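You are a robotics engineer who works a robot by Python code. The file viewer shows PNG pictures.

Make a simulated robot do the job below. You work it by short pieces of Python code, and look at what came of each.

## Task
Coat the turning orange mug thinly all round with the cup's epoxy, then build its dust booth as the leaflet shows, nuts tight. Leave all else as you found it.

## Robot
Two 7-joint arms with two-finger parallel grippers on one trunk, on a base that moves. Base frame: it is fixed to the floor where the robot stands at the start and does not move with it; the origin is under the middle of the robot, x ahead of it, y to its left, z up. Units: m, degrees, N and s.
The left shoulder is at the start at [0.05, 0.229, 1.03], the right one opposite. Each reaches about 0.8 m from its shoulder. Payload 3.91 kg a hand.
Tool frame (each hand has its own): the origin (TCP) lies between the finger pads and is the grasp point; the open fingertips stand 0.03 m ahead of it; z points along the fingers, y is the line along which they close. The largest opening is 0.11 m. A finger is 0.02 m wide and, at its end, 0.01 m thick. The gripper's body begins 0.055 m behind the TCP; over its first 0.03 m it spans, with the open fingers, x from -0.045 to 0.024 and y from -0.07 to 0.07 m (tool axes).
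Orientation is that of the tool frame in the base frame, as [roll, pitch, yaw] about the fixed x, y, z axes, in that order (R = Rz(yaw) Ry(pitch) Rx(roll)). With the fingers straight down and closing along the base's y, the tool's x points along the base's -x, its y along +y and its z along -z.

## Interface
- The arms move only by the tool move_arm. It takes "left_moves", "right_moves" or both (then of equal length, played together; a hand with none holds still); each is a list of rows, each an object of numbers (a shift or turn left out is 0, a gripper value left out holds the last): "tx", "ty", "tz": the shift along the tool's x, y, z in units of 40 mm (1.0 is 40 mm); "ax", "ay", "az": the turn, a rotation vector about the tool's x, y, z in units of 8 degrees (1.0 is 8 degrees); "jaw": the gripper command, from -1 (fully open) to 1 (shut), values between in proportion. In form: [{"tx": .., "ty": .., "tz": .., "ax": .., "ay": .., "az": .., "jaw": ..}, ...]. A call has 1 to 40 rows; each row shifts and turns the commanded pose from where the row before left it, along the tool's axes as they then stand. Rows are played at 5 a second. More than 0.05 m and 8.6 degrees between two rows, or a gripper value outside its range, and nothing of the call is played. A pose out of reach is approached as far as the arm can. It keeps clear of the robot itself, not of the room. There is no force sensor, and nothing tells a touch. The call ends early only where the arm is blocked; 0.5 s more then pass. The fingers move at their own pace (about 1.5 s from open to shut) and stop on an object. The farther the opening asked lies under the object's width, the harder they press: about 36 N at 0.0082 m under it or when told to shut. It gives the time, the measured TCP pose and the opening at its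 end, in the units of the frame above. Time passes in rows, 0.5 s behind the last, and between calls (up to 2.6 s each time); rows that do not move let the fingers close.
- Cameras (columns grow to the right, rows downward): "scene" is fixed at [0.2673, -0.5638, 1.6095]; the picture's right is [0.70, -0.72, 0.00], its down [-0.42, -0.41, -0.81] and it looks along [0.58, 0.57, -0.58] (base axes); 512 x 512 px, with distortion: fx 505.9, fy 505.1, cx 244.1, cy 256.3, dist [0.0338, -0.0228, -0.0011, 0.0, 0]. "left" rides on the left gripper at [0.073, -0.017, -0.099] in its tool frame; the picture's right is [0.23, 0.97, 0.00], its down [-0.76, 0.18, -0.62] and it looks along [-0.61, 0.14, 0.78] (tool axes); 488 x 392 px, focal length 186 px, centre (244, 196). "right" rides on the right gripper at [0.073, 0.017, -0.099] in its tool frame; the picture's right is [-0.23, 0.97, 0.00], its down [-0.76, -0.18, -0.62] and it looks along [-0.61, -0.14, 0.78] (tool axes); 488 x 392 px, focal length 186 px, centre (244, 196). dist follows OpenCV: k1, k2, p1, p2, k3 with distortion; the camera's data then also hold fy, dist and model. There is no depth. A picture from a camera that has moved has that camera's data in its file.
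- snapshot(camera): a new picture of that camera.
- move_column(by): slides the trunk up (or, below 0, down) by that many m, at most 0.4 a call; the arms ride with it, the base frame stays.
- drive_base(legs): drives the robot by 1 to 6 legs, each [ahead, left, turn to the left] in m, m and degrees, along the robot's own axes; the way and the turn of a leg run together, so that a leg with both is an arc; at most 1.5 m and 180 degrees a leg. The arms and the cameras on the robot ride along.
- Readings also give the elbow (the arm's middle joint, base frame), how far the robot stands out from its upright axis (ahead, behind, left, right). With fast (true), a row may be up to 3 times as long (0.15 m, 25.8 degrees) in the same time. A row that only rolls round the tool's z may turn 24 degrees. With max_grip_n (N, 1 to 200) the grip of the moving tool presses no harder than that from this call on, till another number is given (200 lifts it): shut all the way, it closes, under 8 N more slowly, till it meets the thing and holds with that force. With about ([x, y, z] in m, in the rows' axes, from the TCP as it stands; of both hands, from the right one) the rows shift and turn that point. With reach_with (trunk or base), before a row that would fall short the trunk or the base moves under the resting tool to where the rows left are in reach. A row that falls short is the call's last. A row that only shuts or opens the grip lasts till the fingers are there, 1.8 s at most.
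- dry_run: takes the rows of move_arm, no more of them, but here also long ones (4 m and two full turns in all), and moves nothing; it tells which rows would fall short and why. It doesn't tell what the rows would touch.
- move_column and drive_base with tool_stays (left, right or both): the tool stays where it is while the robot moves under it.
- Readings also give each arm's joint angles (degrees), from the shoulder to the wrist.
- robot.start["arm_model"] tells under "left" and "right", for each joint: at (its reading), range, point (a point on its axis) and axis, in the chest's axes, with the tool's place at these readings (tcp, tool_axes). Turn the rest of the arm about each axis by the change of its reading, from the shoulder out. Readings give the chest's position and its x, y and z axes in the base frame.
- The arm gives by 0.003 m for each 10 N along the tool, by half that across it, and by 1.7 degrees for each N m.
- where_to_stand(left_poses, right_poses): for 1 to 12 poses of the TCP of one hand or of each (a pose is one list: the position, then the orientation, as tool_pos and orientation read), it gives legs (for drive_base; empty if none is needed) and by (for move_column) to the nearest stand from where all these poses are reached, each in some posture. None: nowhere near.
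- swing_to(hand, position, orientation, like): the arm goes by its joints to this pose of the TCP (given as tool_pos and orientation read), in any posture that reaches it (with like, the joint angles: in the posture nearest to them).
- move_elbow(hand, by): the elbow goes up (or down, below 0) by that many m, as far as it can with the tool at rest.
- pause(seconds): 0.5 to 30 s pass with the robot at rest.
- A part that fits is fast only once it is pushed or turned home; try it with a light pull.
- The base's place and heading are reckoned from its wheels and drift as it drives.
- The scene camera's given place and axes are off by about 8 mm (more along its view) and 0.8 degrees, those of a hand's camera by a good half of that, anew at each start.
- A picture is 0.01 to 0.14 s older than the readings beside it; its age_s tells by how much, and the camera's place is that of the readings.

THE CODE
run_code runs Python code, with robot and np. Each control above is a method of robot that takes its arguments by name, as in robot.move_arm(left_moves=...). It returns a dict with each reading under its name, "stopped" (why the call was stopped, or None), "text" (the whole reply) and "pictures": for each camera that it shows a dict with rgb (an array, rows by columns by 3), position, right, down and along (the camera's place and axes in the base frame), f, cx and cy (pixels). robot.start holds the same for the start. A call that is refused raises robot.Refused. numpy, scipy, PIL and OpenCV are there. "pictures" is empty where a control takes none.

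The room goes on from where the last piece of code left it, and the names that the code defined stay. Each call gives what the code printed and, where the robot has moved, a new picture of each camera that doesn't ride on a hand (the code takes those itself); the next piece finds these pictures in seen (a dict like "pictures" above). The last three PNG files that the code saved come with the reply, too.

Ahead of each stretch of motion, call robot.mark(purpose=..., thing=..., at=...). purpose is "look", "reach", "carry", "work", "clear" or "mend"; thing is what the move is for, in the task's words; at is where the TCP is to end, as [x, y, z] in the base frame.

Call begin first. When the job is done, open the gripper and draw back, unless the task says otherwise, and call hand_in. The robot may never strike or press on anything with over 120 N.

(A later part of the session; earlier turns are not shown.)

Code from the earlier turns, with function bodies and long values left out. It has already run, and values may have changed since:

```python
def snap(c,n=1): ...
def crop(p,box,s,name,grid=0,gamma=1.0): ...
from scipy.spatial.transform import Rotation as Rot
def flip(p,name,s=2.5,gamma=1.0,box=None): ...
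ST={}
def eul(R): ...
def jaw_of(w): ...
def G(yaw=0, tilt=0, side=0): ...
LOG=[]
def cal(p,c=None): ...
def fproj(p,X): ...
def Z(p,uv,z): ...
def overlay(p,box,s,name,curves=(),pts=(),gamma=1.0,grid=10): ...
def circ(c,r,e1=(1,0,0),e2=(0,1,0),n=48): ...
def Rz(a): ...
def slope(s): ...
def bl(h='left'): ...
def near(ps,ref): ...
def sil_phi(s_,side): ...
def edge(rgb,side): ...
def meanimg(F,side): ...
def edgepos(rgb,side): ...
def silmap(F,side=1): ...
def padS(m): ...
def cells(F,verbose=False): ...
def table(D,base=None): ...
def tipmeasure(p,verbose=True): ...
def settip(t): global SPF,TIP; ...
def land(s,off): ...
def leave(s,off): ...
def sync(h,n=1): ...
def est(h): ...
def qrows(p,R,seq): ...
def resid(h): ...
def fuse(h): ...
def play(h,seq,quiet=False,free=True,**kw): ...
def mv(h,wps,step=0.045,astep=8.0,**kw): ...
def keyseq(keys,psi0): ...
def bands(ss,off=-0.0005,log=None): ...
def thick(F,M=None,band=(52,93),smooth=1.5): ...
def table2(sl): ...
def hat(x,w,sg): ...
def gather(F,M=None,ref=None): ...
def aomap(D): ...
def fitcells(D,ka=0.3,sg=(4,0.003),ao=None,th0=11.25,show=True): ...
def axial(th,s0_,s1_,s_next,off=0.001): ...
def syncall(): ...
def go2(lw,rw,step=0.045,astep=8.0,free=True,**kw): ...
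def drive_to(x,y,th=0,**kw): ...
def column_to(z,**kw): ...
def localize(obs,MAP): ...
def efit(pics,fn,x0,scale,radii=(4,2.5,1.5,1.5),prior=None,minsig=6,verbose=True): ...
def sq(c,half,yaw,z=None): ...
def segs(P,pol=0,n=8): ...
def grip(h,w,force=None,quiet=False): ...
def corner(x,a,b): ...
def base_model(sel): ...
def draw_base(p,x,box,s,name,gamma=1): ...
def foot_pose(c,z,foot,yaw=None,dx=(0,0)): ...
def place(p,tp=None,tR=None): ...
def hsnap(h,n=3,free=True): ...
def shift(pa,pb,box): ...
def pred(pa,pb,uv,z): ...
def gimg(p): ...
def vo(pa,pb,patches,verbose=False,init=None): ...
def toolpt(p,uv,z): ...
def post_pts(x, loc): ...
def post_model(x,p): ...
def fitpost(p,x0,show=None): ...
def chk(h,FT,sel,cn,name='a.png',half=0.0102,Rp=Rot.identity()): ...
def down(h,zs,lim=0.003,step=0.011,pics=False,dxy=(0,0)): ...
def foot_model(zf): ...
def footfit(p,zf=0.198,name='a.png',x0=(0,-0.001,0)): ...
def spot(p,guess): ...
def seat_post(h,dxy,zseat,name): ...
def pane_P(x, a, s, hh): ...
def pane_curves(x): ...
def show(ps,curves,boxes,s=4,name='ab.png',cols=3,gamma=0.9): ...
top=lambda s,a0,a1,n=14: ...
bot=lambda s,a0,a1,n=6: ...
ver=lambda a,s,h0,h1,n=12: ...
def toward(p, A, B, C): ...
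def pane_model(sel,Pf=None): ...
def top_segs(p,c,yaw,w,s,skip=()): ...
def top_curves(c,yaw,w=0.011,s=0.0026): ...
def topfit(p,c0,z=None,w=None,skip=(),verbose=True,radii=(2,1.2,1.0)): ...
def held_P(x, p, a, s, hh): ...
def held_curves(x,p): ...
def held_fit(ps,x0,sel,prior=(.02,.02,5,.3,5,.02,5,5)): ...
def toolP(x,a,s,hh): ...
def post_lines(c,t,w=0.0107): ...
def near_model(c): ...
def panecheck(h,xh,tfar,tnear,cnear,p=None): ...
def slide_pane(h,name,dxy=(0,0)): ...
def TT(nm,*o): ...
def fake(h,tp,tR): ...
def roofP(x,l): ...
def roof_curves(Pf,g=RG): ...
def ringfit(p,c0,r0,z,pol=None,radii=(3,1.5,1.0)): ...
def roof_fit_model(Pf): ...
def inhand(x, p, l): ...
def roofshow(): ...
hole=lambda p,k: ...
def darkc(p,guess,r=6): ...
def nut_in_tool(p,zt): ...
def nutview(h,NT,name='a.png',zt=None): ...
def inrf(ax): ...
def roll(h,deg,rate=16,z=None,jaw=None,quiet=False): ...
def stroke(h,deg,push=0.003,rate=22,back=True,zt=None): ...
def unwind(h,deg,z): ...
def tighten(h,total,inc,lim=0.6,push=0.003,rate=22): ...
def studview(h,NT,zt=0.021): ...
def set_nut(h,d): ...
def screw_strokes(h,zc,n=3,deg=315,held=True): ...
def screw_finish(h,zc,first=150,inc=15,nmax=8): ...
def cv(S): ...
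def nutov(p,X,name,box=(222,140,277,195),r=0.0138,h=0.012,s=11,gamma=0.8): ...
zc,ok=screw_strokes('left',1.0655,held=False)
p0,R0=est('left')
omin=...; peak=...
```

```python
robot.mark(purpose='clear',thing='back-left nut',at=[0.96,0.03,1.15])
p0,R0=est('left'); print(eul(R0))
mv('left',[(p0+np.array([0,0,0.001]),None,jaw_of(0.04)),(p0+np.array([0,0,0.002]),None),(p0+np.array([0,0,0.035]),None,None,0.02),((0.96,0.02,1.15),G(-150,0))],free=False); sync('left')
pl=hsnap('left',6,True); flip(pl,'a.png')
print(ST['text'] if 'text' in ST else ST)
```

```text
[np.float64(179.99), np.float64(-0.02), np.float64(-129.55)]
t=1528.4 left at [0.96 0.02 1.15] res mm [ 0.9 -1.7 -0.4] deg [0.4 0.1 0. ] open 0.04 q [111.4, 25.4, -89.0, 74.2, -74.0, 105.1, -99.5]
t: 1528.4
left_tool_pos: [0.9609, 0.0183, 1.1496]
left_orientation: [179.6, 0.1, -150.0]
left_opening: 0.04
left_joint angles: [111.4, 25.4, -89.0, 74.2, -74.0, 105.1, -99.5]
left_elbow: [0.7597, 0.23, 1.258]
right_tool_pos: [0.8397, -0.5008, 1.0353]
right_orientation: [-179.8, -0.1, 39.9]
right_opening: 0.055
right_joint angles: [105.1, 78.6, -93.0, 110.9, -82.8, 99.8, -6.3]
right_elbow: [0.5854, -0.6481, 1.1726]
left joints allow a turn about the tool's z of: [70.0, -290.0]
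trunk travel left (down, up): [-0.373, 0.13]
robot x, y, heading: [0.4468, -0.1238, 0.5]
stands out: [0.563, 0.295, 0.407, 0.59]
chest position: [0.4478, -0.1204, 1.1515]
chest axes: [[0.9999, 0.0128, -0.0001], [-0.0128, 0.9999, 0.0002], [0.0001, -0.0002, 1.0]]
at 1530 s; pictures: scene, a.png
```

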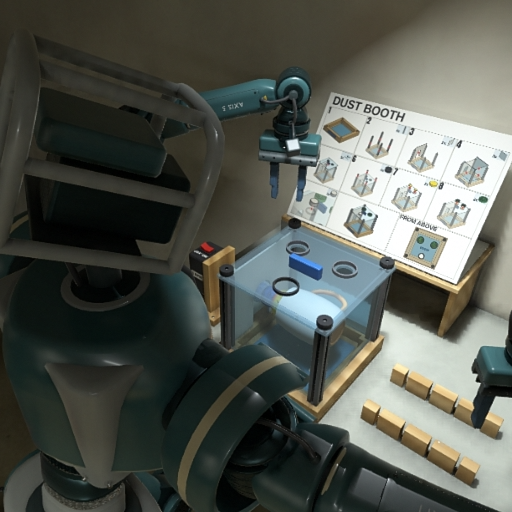

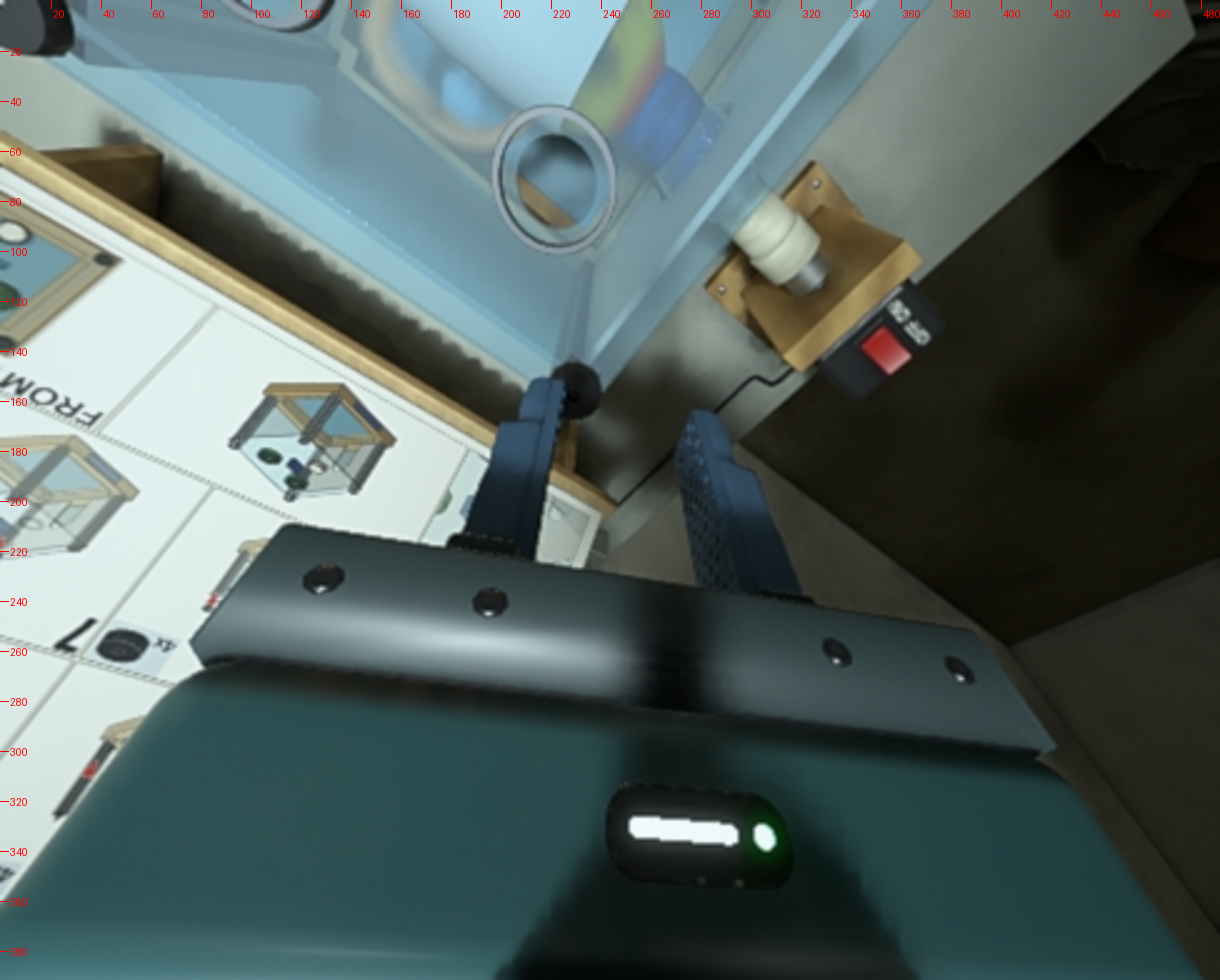

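```python
ps=snap('scene',12); crop(ps,(385,170,500,275),10,'a.png',0,1.0)
def best(X,n=6):
    out=[]
    for i,q in enumerate(LOG):
        d=np.array(X)-q['position']; zc_=d@q['along']
        if zc_<0.05: continue
        u,v=fproj(cal(q),np.array(X))[0]
        if 15<u<473 and 10<v<200: out.append((round(float(np.linalg.norm(d)),3),i,q['hand'],int(u),int(v),np.round(q['base'],3).tolist()))
    return sorted(out)[:n]
for X in [(1.267,-0.48,0.812),(0.866,-0.7532,0.812),(0.768,-0.73,0.812)]:
    print(X); [print('  ',b) for b in best(X)]
crop(ps,(412,240,512,512),4,'b.png',0,1.0)
```

```text
(1.267, -0.48, 0.812)
   (0.548, 145, 'right', 90, 180, [0.464, -0.26, 0.7])
   (0.568, 144, 'right', 98, 172, [0.464, -0.26, 0.7])
   (0.599, 19, 'right', 402, 123, [0.391, -0.129, 0.8])
   (0.599, 21, 'right', 402, 123, [0.391, -0.129, 0.8])
   (0.608, 13, 'right', 425, 146, [0.391, -0.129, 0.8])
   (0.721, 111, 'right', 404, 194, [0.464, -0.26, 0.7])
(0.866, -0.7532, 0.812)
   (0.374, 116, 'right', 179, 193, [0.464, -0.26, 0.7])
   (0.462, 82, 'right', 316, 118, [0.464, -0.26, 0.7])
   (0.462, 85, 'right', 316, 118, [0.464, -0.26, 0.7])
   (0.47, 31, 'right', 321, 71, [0.464, -0.26, 0.7])
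   (0.47, 35, 'right', 321, 71, [0.464, -0.26, 0.7])
   (0.481, 96, 'right', 404, 121, [0.464, -0.26, 0.7])
(0.768, -0.73, 0.812)
   (0.412, 116, 'right', 124, 189, [0.464, -0.26, 0.7])
   (0.448, 70, 'right', 386, 77, [0.464, -0.26, 0.7])
   (0.472, 31, 'right', 307, 125, [0.464, -0.26, 0.7])
   (0.472, 35, 'right', 307, 125, [0.464, -0.26, 0.7])
   (0.494, 82, 'right', 302, 160, [0.464, -0.26, 0.7])
   (0.494, 85, 'right', 302, 160, [0.464, -0.26, 0.7])
at 1534 s; pictures: a.png, b.png
```

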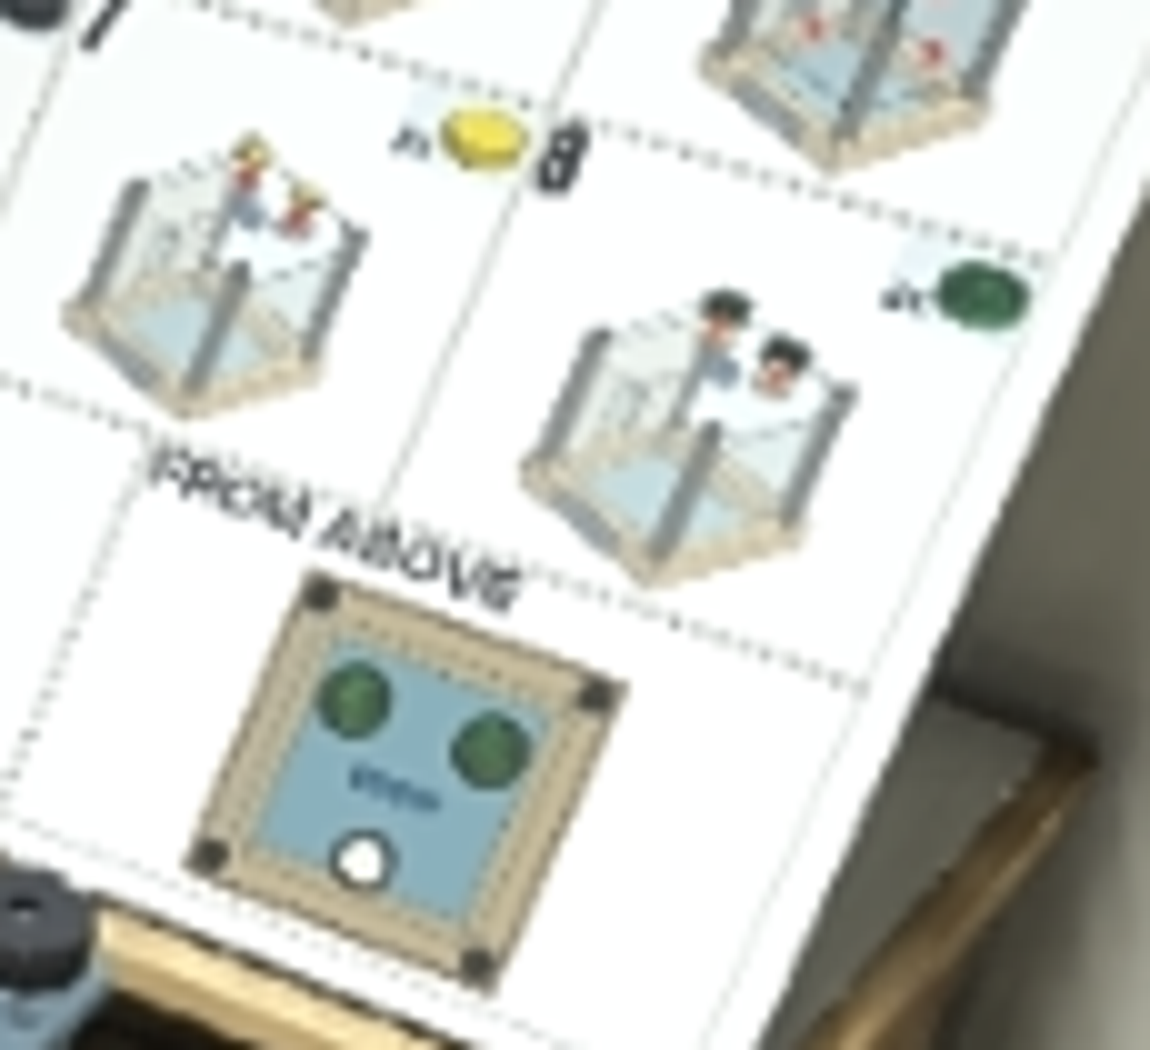

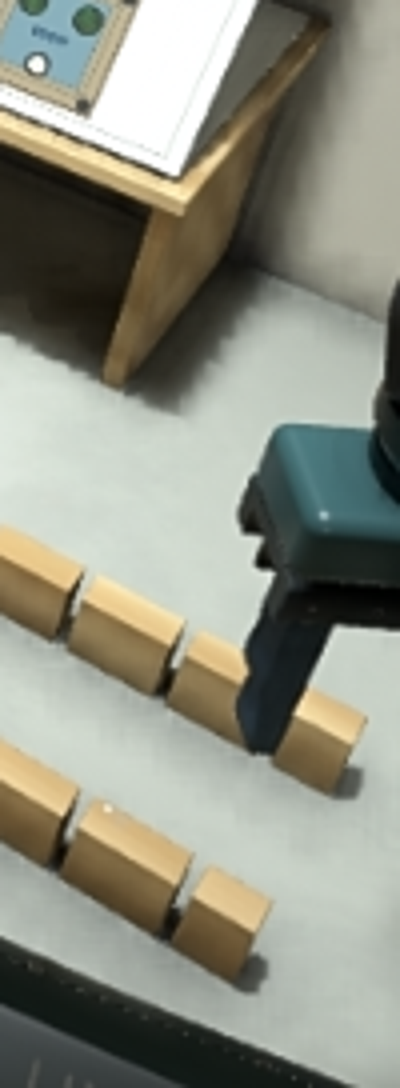

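```python
crop(LOG[145],(0,110,150,260),7,'a.png',10,0.9)
crop(LOG[19],(330,50,488,210),7,'b.png',10,0.9)
crop(LOG[116],(80,130,240,230),7,'c.png',10,0.9)
```

```text
at 1534 s; pictures: a.png, b.png, c.png
```

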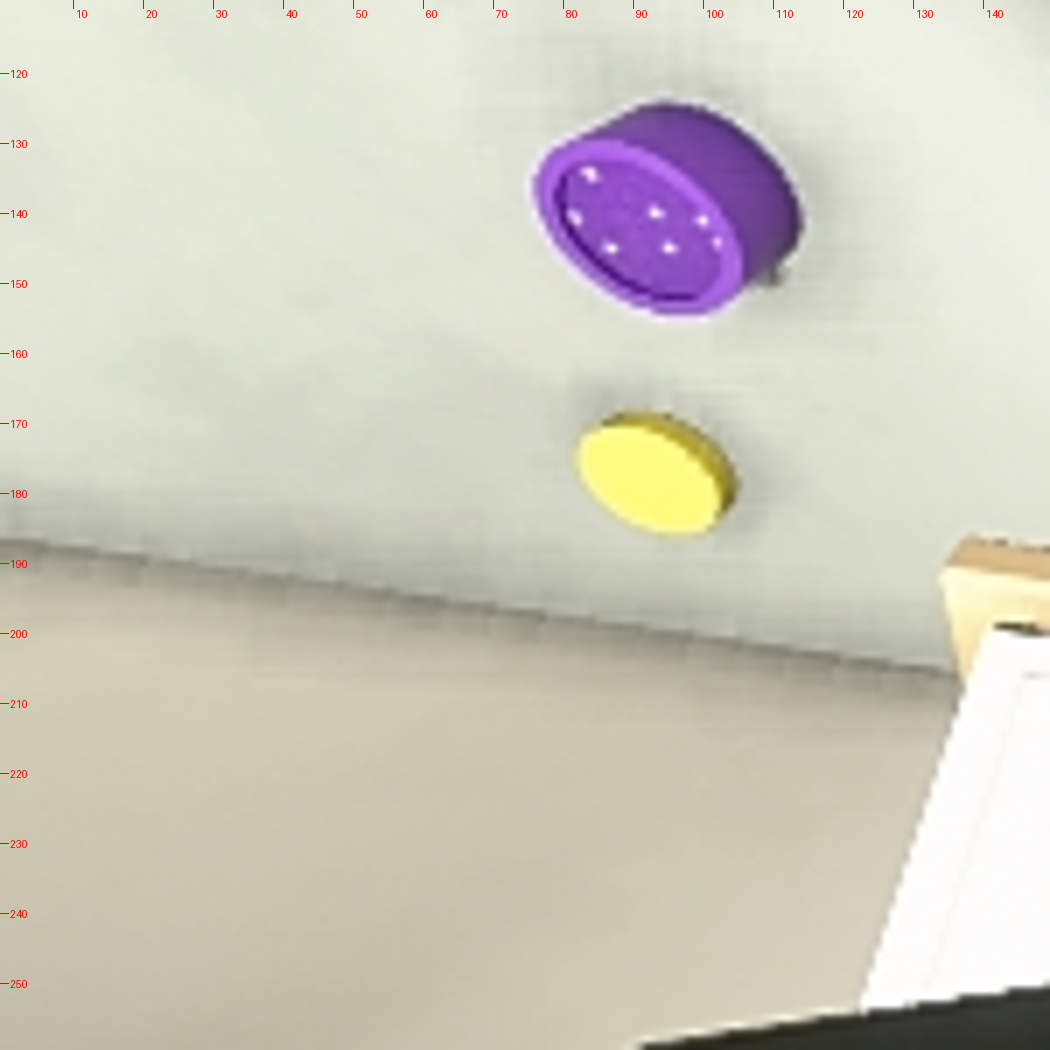

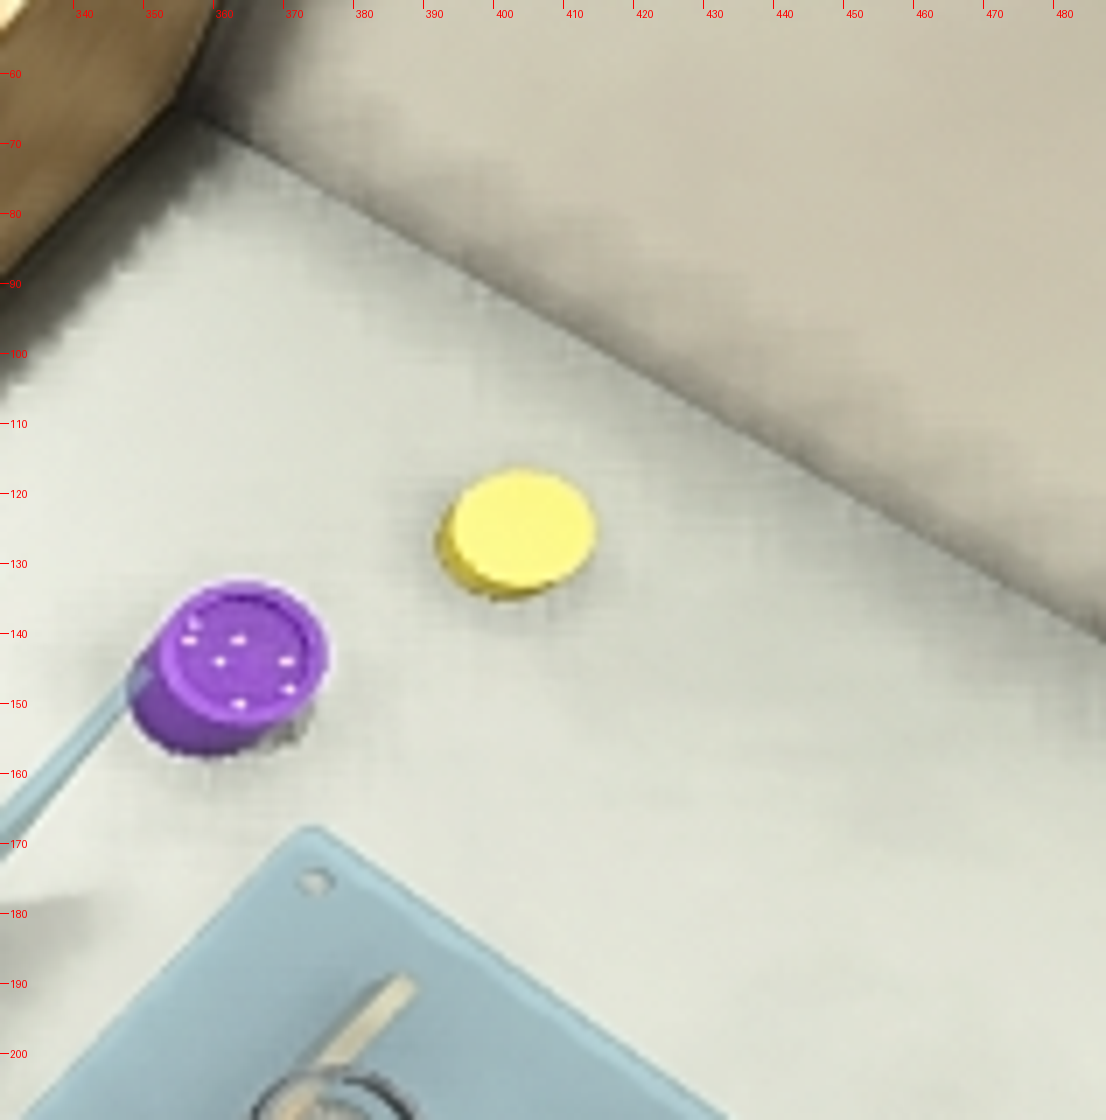

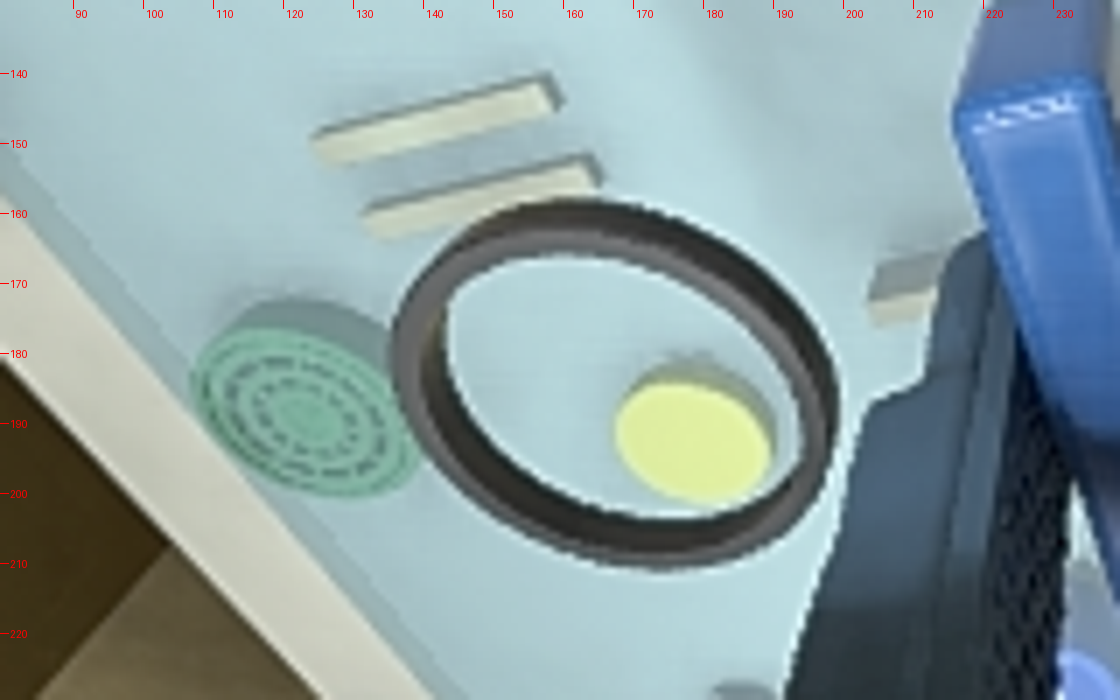

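```python
q=LOG[145]
for z in (0.806,0.808,0.812): print(z,Z(q,(92.3,178.2),z),Z(LOG[19],(404.3,125),z))
print('pot',[ (z,Z(q,(90.5,142),z)) for z in (0.82,0.83,0.84)])
print('wall',Z(q,(10,187.8),0.8),Z(q,(130,205.2),0.8))
c2=Z(q,(92.3,178.2),0.808); cp=Z(q,(90.5,142),0.83)
overlay(q,(60,115,125,195),13,'a.png',[circ(c2,0.02),circ(c2-np.array([0,0,0.008]),0.02),circ(cp,0.022),circ(cp-np.array([0,0,0.03]),0.022)],grid=10)
pr=hsnap('right',4,True); flip(pr,'b.png')
```

```text
0.806 [ 1.2652 -0.4786  0.806 ] [ 1.2727 -0.4856  0.806 ]
0.808 [ 1.2634 -0.4771  0.808 ] [ 1.2711 -0.4856  0.808 ]
0.812 [ 1.2598 -0.4742  0.812 ] [ 1.2677 -0.4854  0.812 ]
pot [(0.82, array([ 1.1621, -0.4553,  0.82  ])), (0.83, array([ 1.1557, -0.4483,  0.83  ])), (0.84, array([ 1.1493, -0.4414,  0.84  ]))]
wall [ 1.3573 -0.6784  0.8   ] [ 1.3352 -0.4054  0.8   ]
at 1538 s; pictures: a.png, b.png
```

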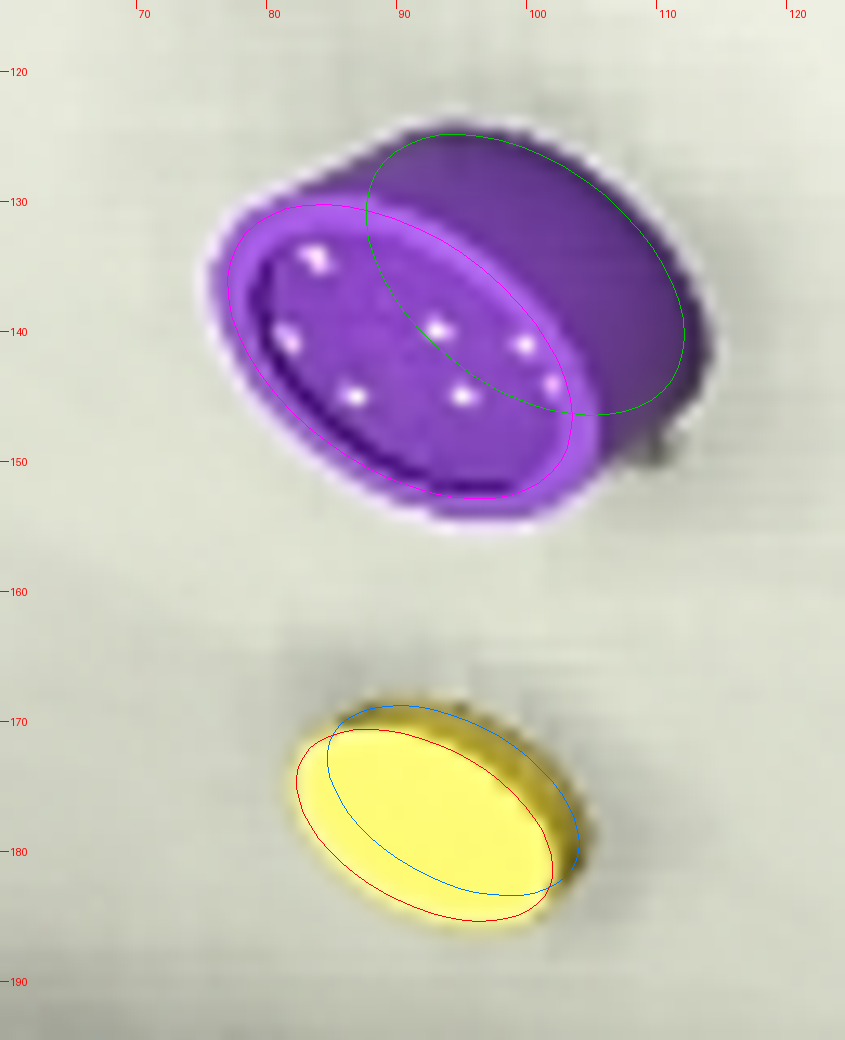

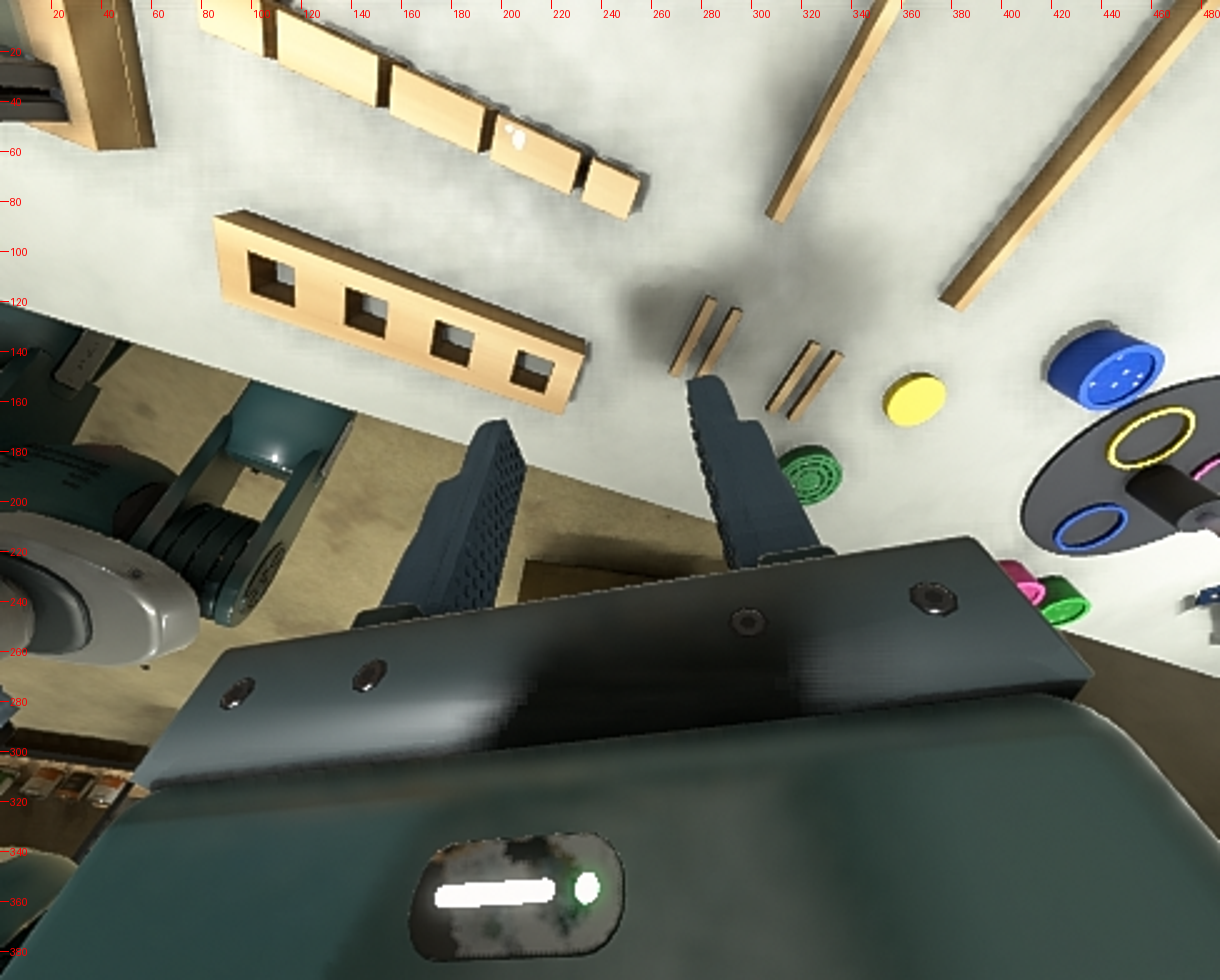

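```python
c1=Z(pr,(365.3,159.3),0.808); x=ringfit(pr,c1,0.021,0.808); print(c1,x)
crop(LOG[13],(0,0,488,392),2,'c.png')
robot.mark(purpose='reach',thing='first yellow pad',at=[float(c1[0]),float(c1[1]),0.8325])
R1=G(20,0)
r=go2([((0.90,0.14,1.16),G(-90,0)),((0.78,0.26,1.16),G(-20,0))],[((0.855,-0.66,0.98),G(28,0),jaw_of(0.06)),((c1[0],c1[1],0.885),R1,None,0.03),((c1[0],c1[1],0.875),R1,None,0.01),((c1[0],c1[1],0.875),R1)])
pa=hsnap('right',5,True); pl2=hsnap('left',4,True); flip(pl2,'b.png')
x=ringfit(pa,c1,0.021,0.808); print(x)
overlay(pa,(190,110,290,200),10,'a.png',[circ([x[0],x[1],0.808],x[2]),circ([x[0],x[1],0.80],x[2])],grid=10)
```

```text
[ 0.8649 -0.7579  0.808 ] [ 0.8636 -0.7614  0.0209]
t=1541.7 left at [0.78 0.26 1.16] res mm [ 0.7  1.6 -0.6] deg [-0.6 -0.1 -0.1] open 0.04 q [135.5, 77.3, -102.9, 111.0, -68.0, 115.2, 16.8]
t=1541.7 right at [ 0.8649 -0.7579  0.875 ] res mm [-1.1  0.3 -1.2] deg [0.  0.  0.1] open 0.0596 q [85.8, 76.2, -103.9, 57.6, -81.1, 74.4, -39.0]
[ 0.8641 -0.7556  0.0209]
at 1543 s; pictures: scene, c.png, b.png, a.png
```

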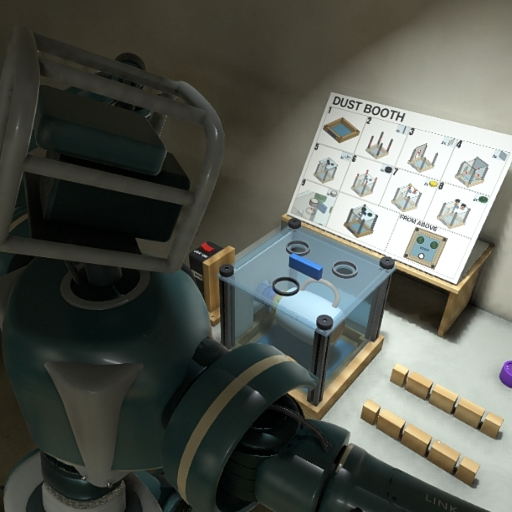

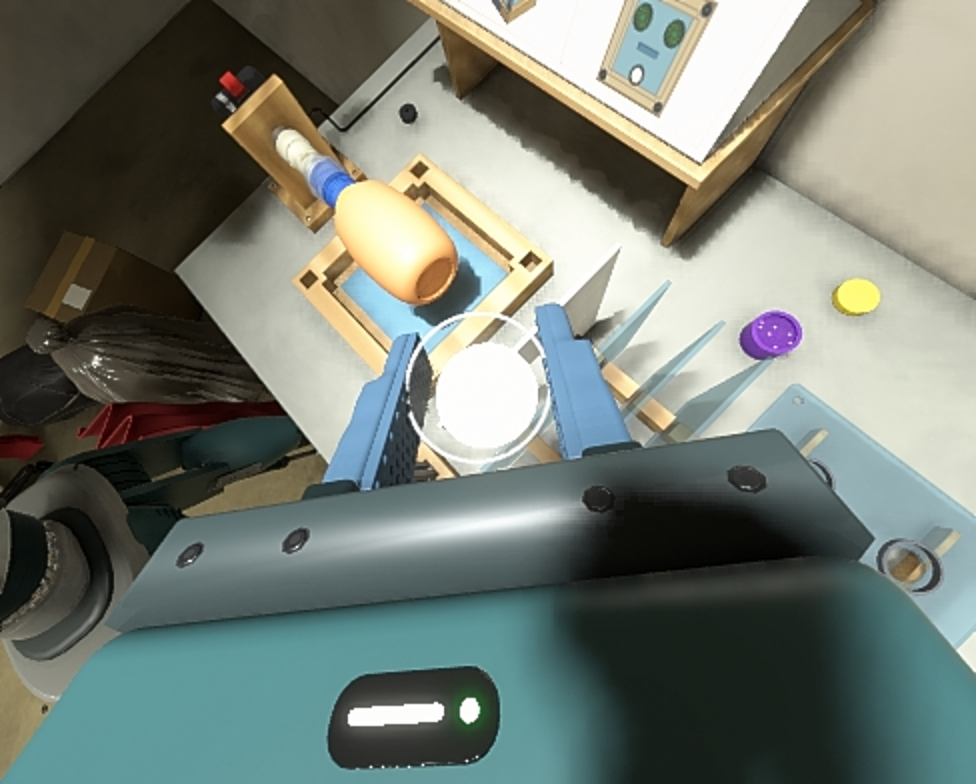

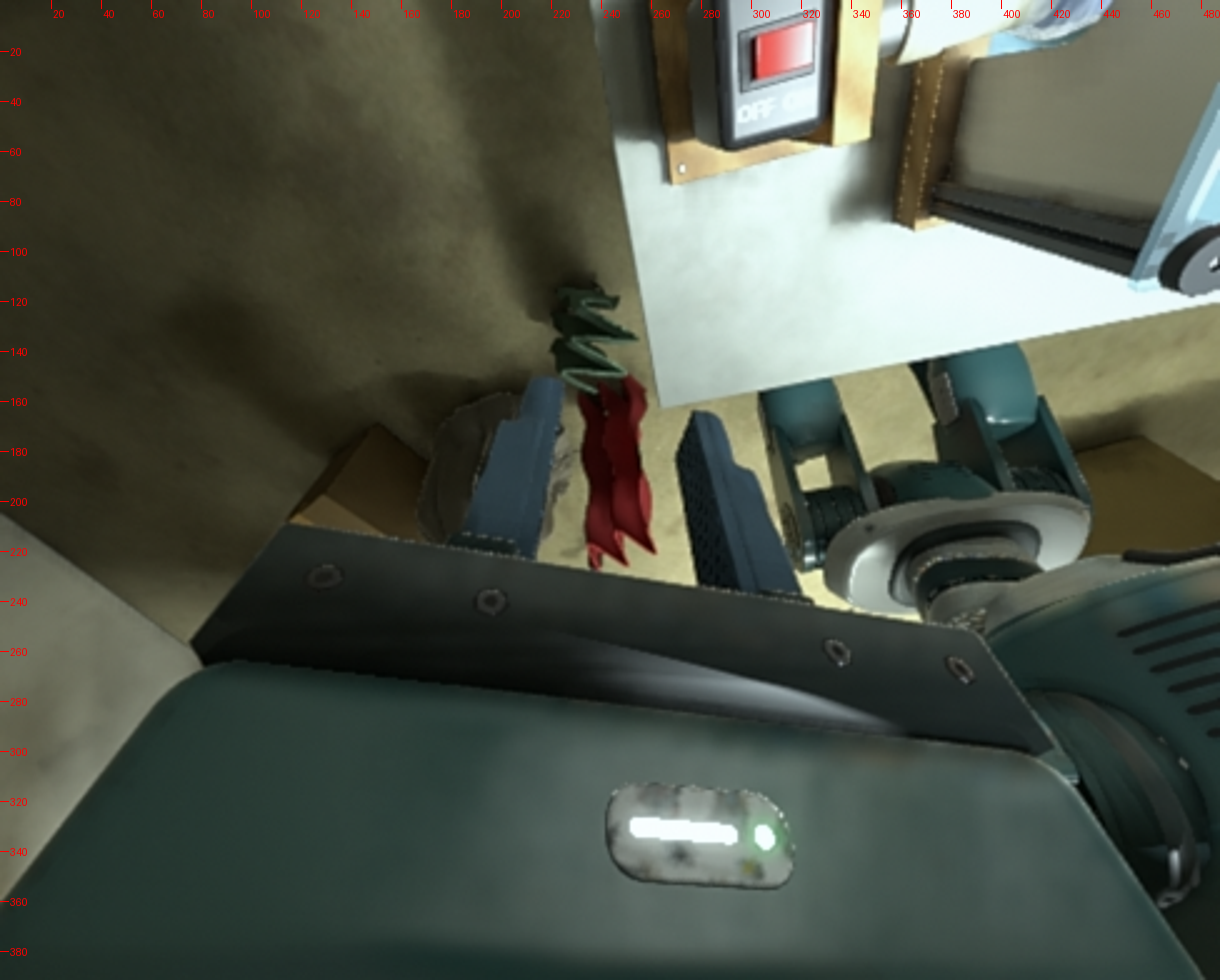

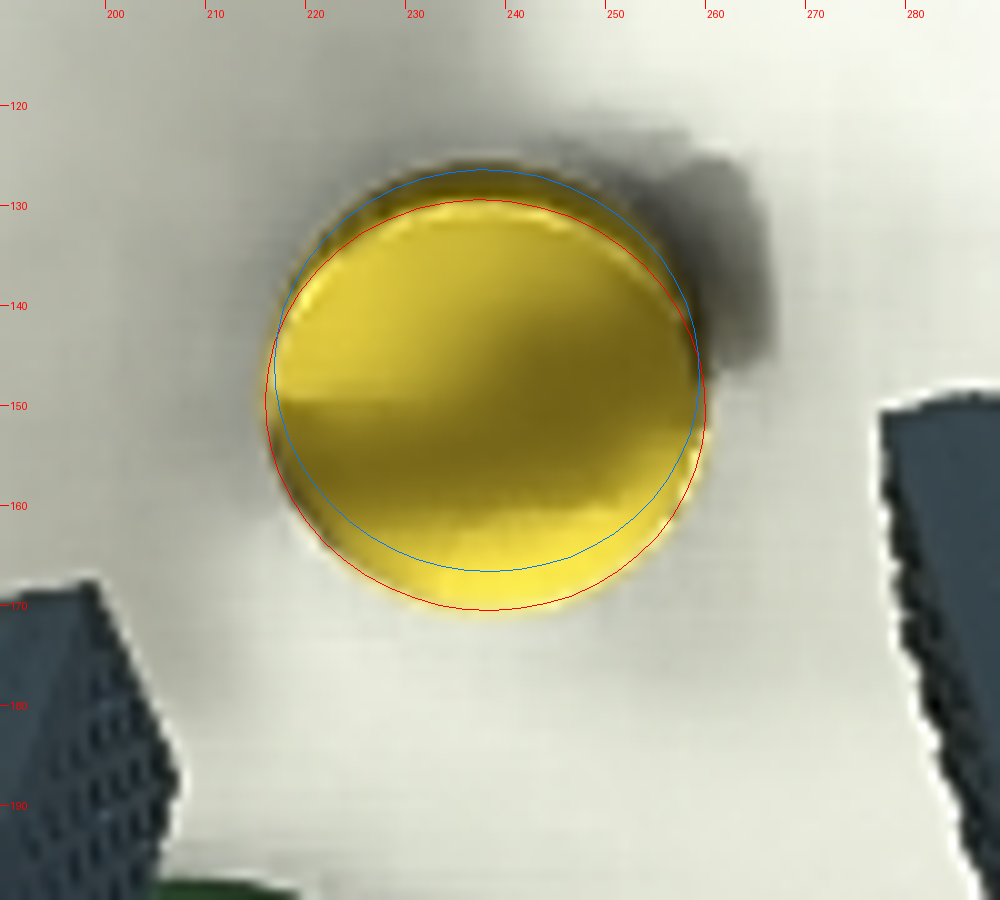

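```python
c1=np.array([0.8645,-0.7555,0.809])
robot.mark(purpose='reach',thing='first yellow pad',at=[0.8645,-0.7555,0.833])
mv('right',[((c1[0],c1[1],0.842),R1,jaw_of(0.054),0.015),((c1[0],c1[1],0.833),R1,None,0.005)],free=False)
pb=hsnap('right',4,False)
if abs(resid('right')[0][2])<0.003: grip('right',None,15)
pc=hsnap('right',6,False)
def padfit(p,c,r=0.021,h=0.009,zfree=False,side=True):
    # top circle (all round) fitted; returns centre and radius
    f=lambda x,p:[circ([x[0],x[1],c[2]],x[2],n=48)]
    return efit([p],f,[c[0],c[1],r],[1e-3]*3,radii=(3,1.5,1.0),verbose=False)
x=padfit(pb,c1); print(x,pb['tp']); x2=padfit(pc,c1); print(x2,pc['tp'])
overlay(pc,(190,125,290,215),10,'a.png',[circ([x2[0],x2[1],0.809],x2[2]),circ([x2[0],x2[1],0.80],x2[2])],grid=10)
```

```text
t=1544.9 right at [ 0.8645 -0.7555  0.833 ] res mm [-1.  -1.7 -1.4] deg [-0.1 -0.   0.1] open 0.0535 q [79.4, 73.6, -104.5, 54.4, -77.6, 68.3, -40.5]
t=1546.8 right grip open 0.0404 res mm [-1.  -1.4 -1.2] deg [-0.1 -0.   0.1]
[ 0.8642 -0.7565  0.0208] [ 0.8635 -0.7572  0.8316]
[ 0.8645 -0.7568  0.0207] [ 0.8635 -0.7569  0.8318]
at 1548 s; pictures: scene, a.png
```

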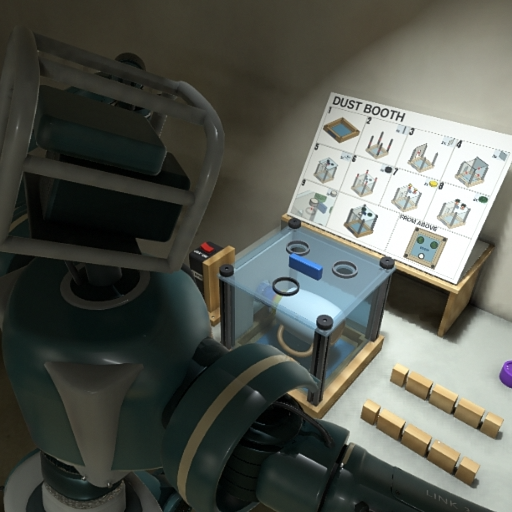

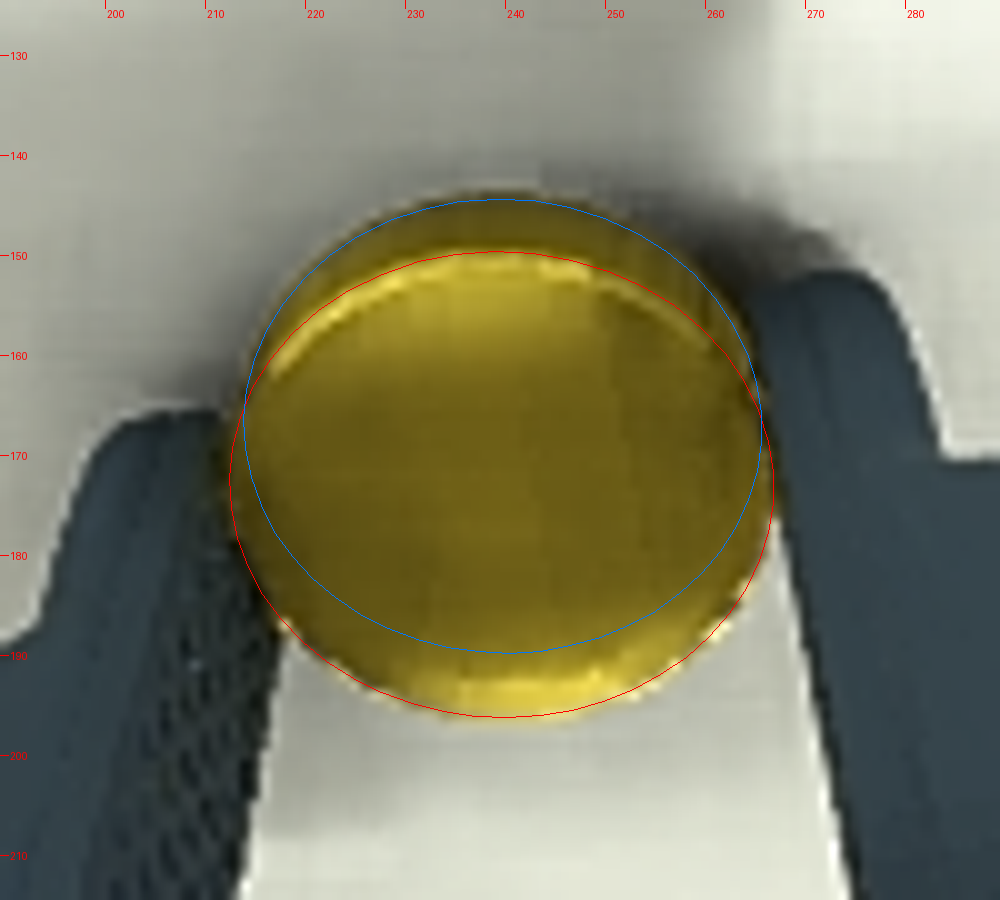

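```python
PT=pc['tR'].inv().apply(np.array([x2[0],x2[1],0.8095])-pc['tp']); print(PT)
vL=np.array([0.9375,-0.039,1.036]); vR=np.array([0.9475,-0.148,1.036])
robot.mark(purpose='carry',thing='first yellow pad to the left vent',at=[0.9375,-0.039,1.068])
sync('right')
mv('right',[((0.8645,-0.7555,0.86),R1,None,0.012),((0.868,-0.72,0.95),R1),((0.89,-0.52,1.08),R1),((0.915,-0.32,1.12),R1),((0.935,-0.115,1.115),R1),((0.937,-0.095,1.112),R1,None,0.01),((0.937,-0.095,1.112),R1)])
p7=hsnap('right',6,True)
overlay(p7,(130,90,350,230),5.5,'a.png',[circ(vL,0.025),circ(vL,0.0215),circ(vR,0.025),circ(vR,0.0215)],grid=10)
```

```text
[0.001  0.0002 0.0223]
t=1553.7 right at [ 0.937 -0.095  1.112] res mm [3.3 1.7 0.5] deg [-0.1 -0.1  0.1] open 0.0404 q [108.8, 4.7, -90.1, 66.9, -73.2, 98.7, 44.1]
at 1555 s; pictures: scene, a.png
```

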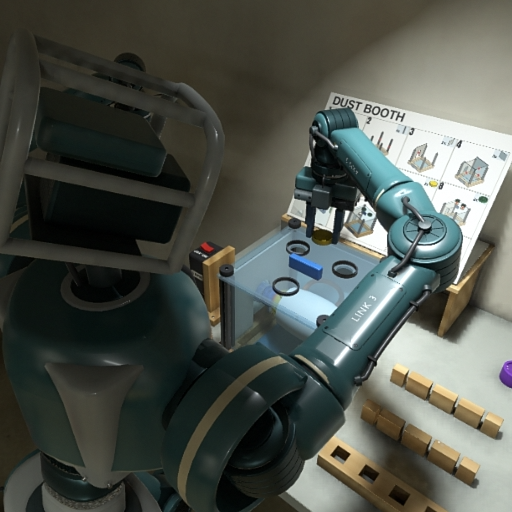

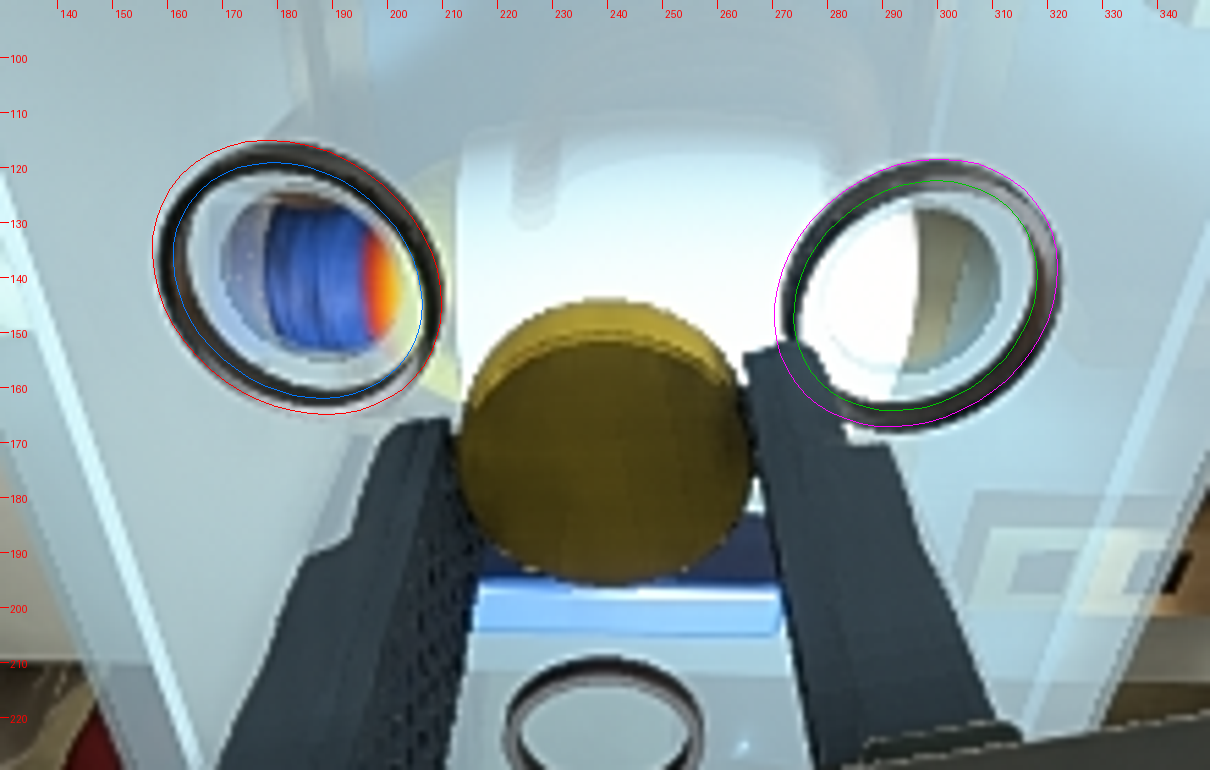

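```python
def arcpts(c,r,a): return np.c_[c[0]+r*np.cos(a),c[1]+r*np.sin(a),np.full(len(a),c[2])]
def ringsil(c,ro,ri,h,az,inner=True,m=8,n=16):
    a1=az+np.radians(np.linspace(-90+m,90-m,n)); a2=a1+np.pi; c=np.array(c); b=c-np.array([0,0,h])
    out=[arcpts(b,ro,a1),arcpts(c,ro,a2)]
    if inner: out+=[arcpts(c,ri,a1),arcpts(b,ri,a2)]
    return out
def azto(p,c): d=p['position']-np.array(c); return np.arctan2(d[1],d[0])
def vents_model(x,p):
    out=[]
    for s,c0 in ((1,vL),(-1,vR)):
        c=np.array([x[0],x[1],x[3]])+Rz(x[2]).apply([0,s*0.055,0]); out+=ringsil(c,x[4],x[5],x[6],azto(p,c0))
    return out
xv=efit([p7],vents_model,[0.9425,-0.0935,5.2,1.036,0.025,0.0215,0.006],[1e-3,1e-3,0.3,1e-3,1e-3,1e-3,1e-3],radii=(2,1.5,1.0,1.0))
overlay(p7,(150,105,330,180),6.7,'a.png',vents_model(xv,p7),grid=10)
print([np.array([xv[0],xv[1],xv[3]])+Rz(xv[2]).apply([0,s*0.055,0]) for s in (1,-1)], p7['tp'])
def pad_model(x,p): return ringsil([x[0],x[1],x[2]],0.02075,0,x[3],azto(p,p['tp']),inner=False,m=25)
c=p7['tp']+p7['tR'].apply(PT); xp=efit([p7],pad_model,[*c,0.010],[1e-3]*4,radii=(2,1.5,1),prior=[0.02,0.02,0.5,0.1]); print(p7['tR'].inv().apply(xp[:3]-p7['tp']))
```

```text
efit [ 0.9418 -0.0945  5.1844  1.038   0.0242  0.0214  0.0069] n 126 med|r| 0.06
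[array([ 0.9368, -0.0397,  1.038 ]), array([ 0.9468, -0.1492,  1.038 ])] [ 0.9386 -0.0942  1.1122]
efit [ 0.9393 -0.094   1.0896  0.0111] n 34 med|r| 0.10
[0.0006 0.0001 0.0226]
at 1555 s; pictures: a.png
```

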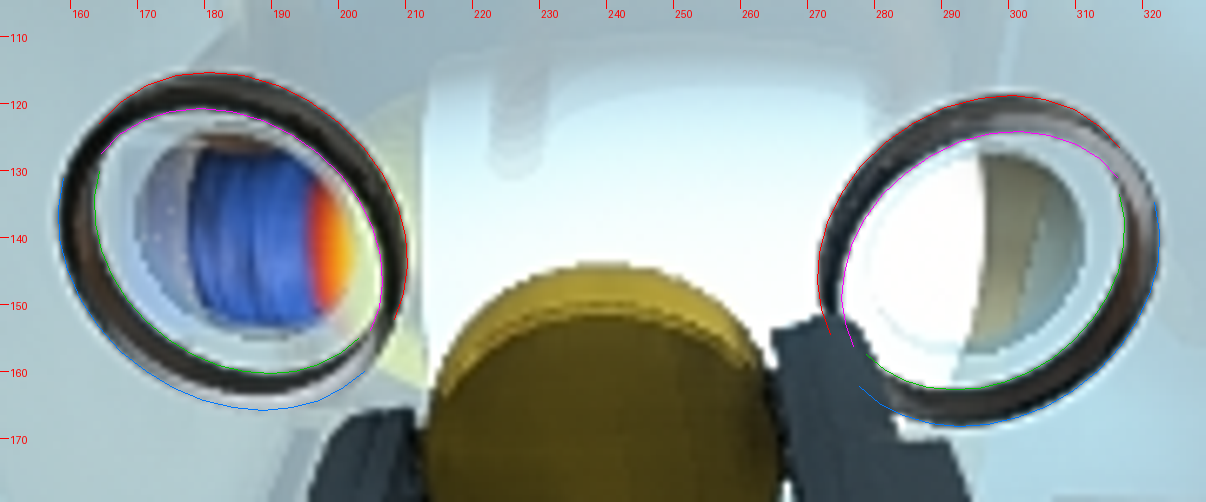

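```python
vL=np.array([0.9368,-0.0397,1.038]); vR=np.array([0.9468,-0.1492,1.038]); PT=np.array([0.0006,0.0001,0.0226])
t=vL-R1.apply(PT); t[2]=1.080
robot.mark(purpose='carry',thing='first yellow pad into the left vent',at=[float(t[0]),float(t[1]),1.069])
mv('right',[(t+np.array([0,-0.006,0.012]),R1,None,0.02),(t,R1,None,0.006),(t,R1)])
def ring_near(x,p,c0,ro=0.0242,ri=0.0214,h=0.007,span=55):
    az=azto(p,c0); a=az+np.radians(np.linspace(-span,span,20)); c=np.array([x[0],x[1],c0[2]])
    return [arcpts(c-np.array([0,0,h]),ro,a),arcpts(c,ri,a)]
p8=hsnap('right',8,True)
xr=efit([p8],lambda x,p:ring_near(x,p,vL),vL[:2],[1e-3]*2,radii=(2,1.5,1))
ax=p8['tp']+p8['tR'].apply(PT); print('ring-pad',(xr-ax[:2])*1000)
overlay(p8,(195,120,285,205),12,'a.png',ring_near(xr,p8,vL)+pad_model([*ax,0.011],p8),grid=10)
```

```text
t=1556.9 right at [ 0.9362 -0.0398  1.08  ] res mm [ 3.   1.3 -0.3] deg [-0.1  0.1 -0.4] open 0.0404 q [105.9, -4.8, -91.6, 58.9, -74.9, 95.8, 45.4]
efit [ 0.9368 -0.04  ] n 40 med|r| 0.07
ring-pad [-1.0367 -0.7208]
at 1558 s; pictures: scene, a.png
```

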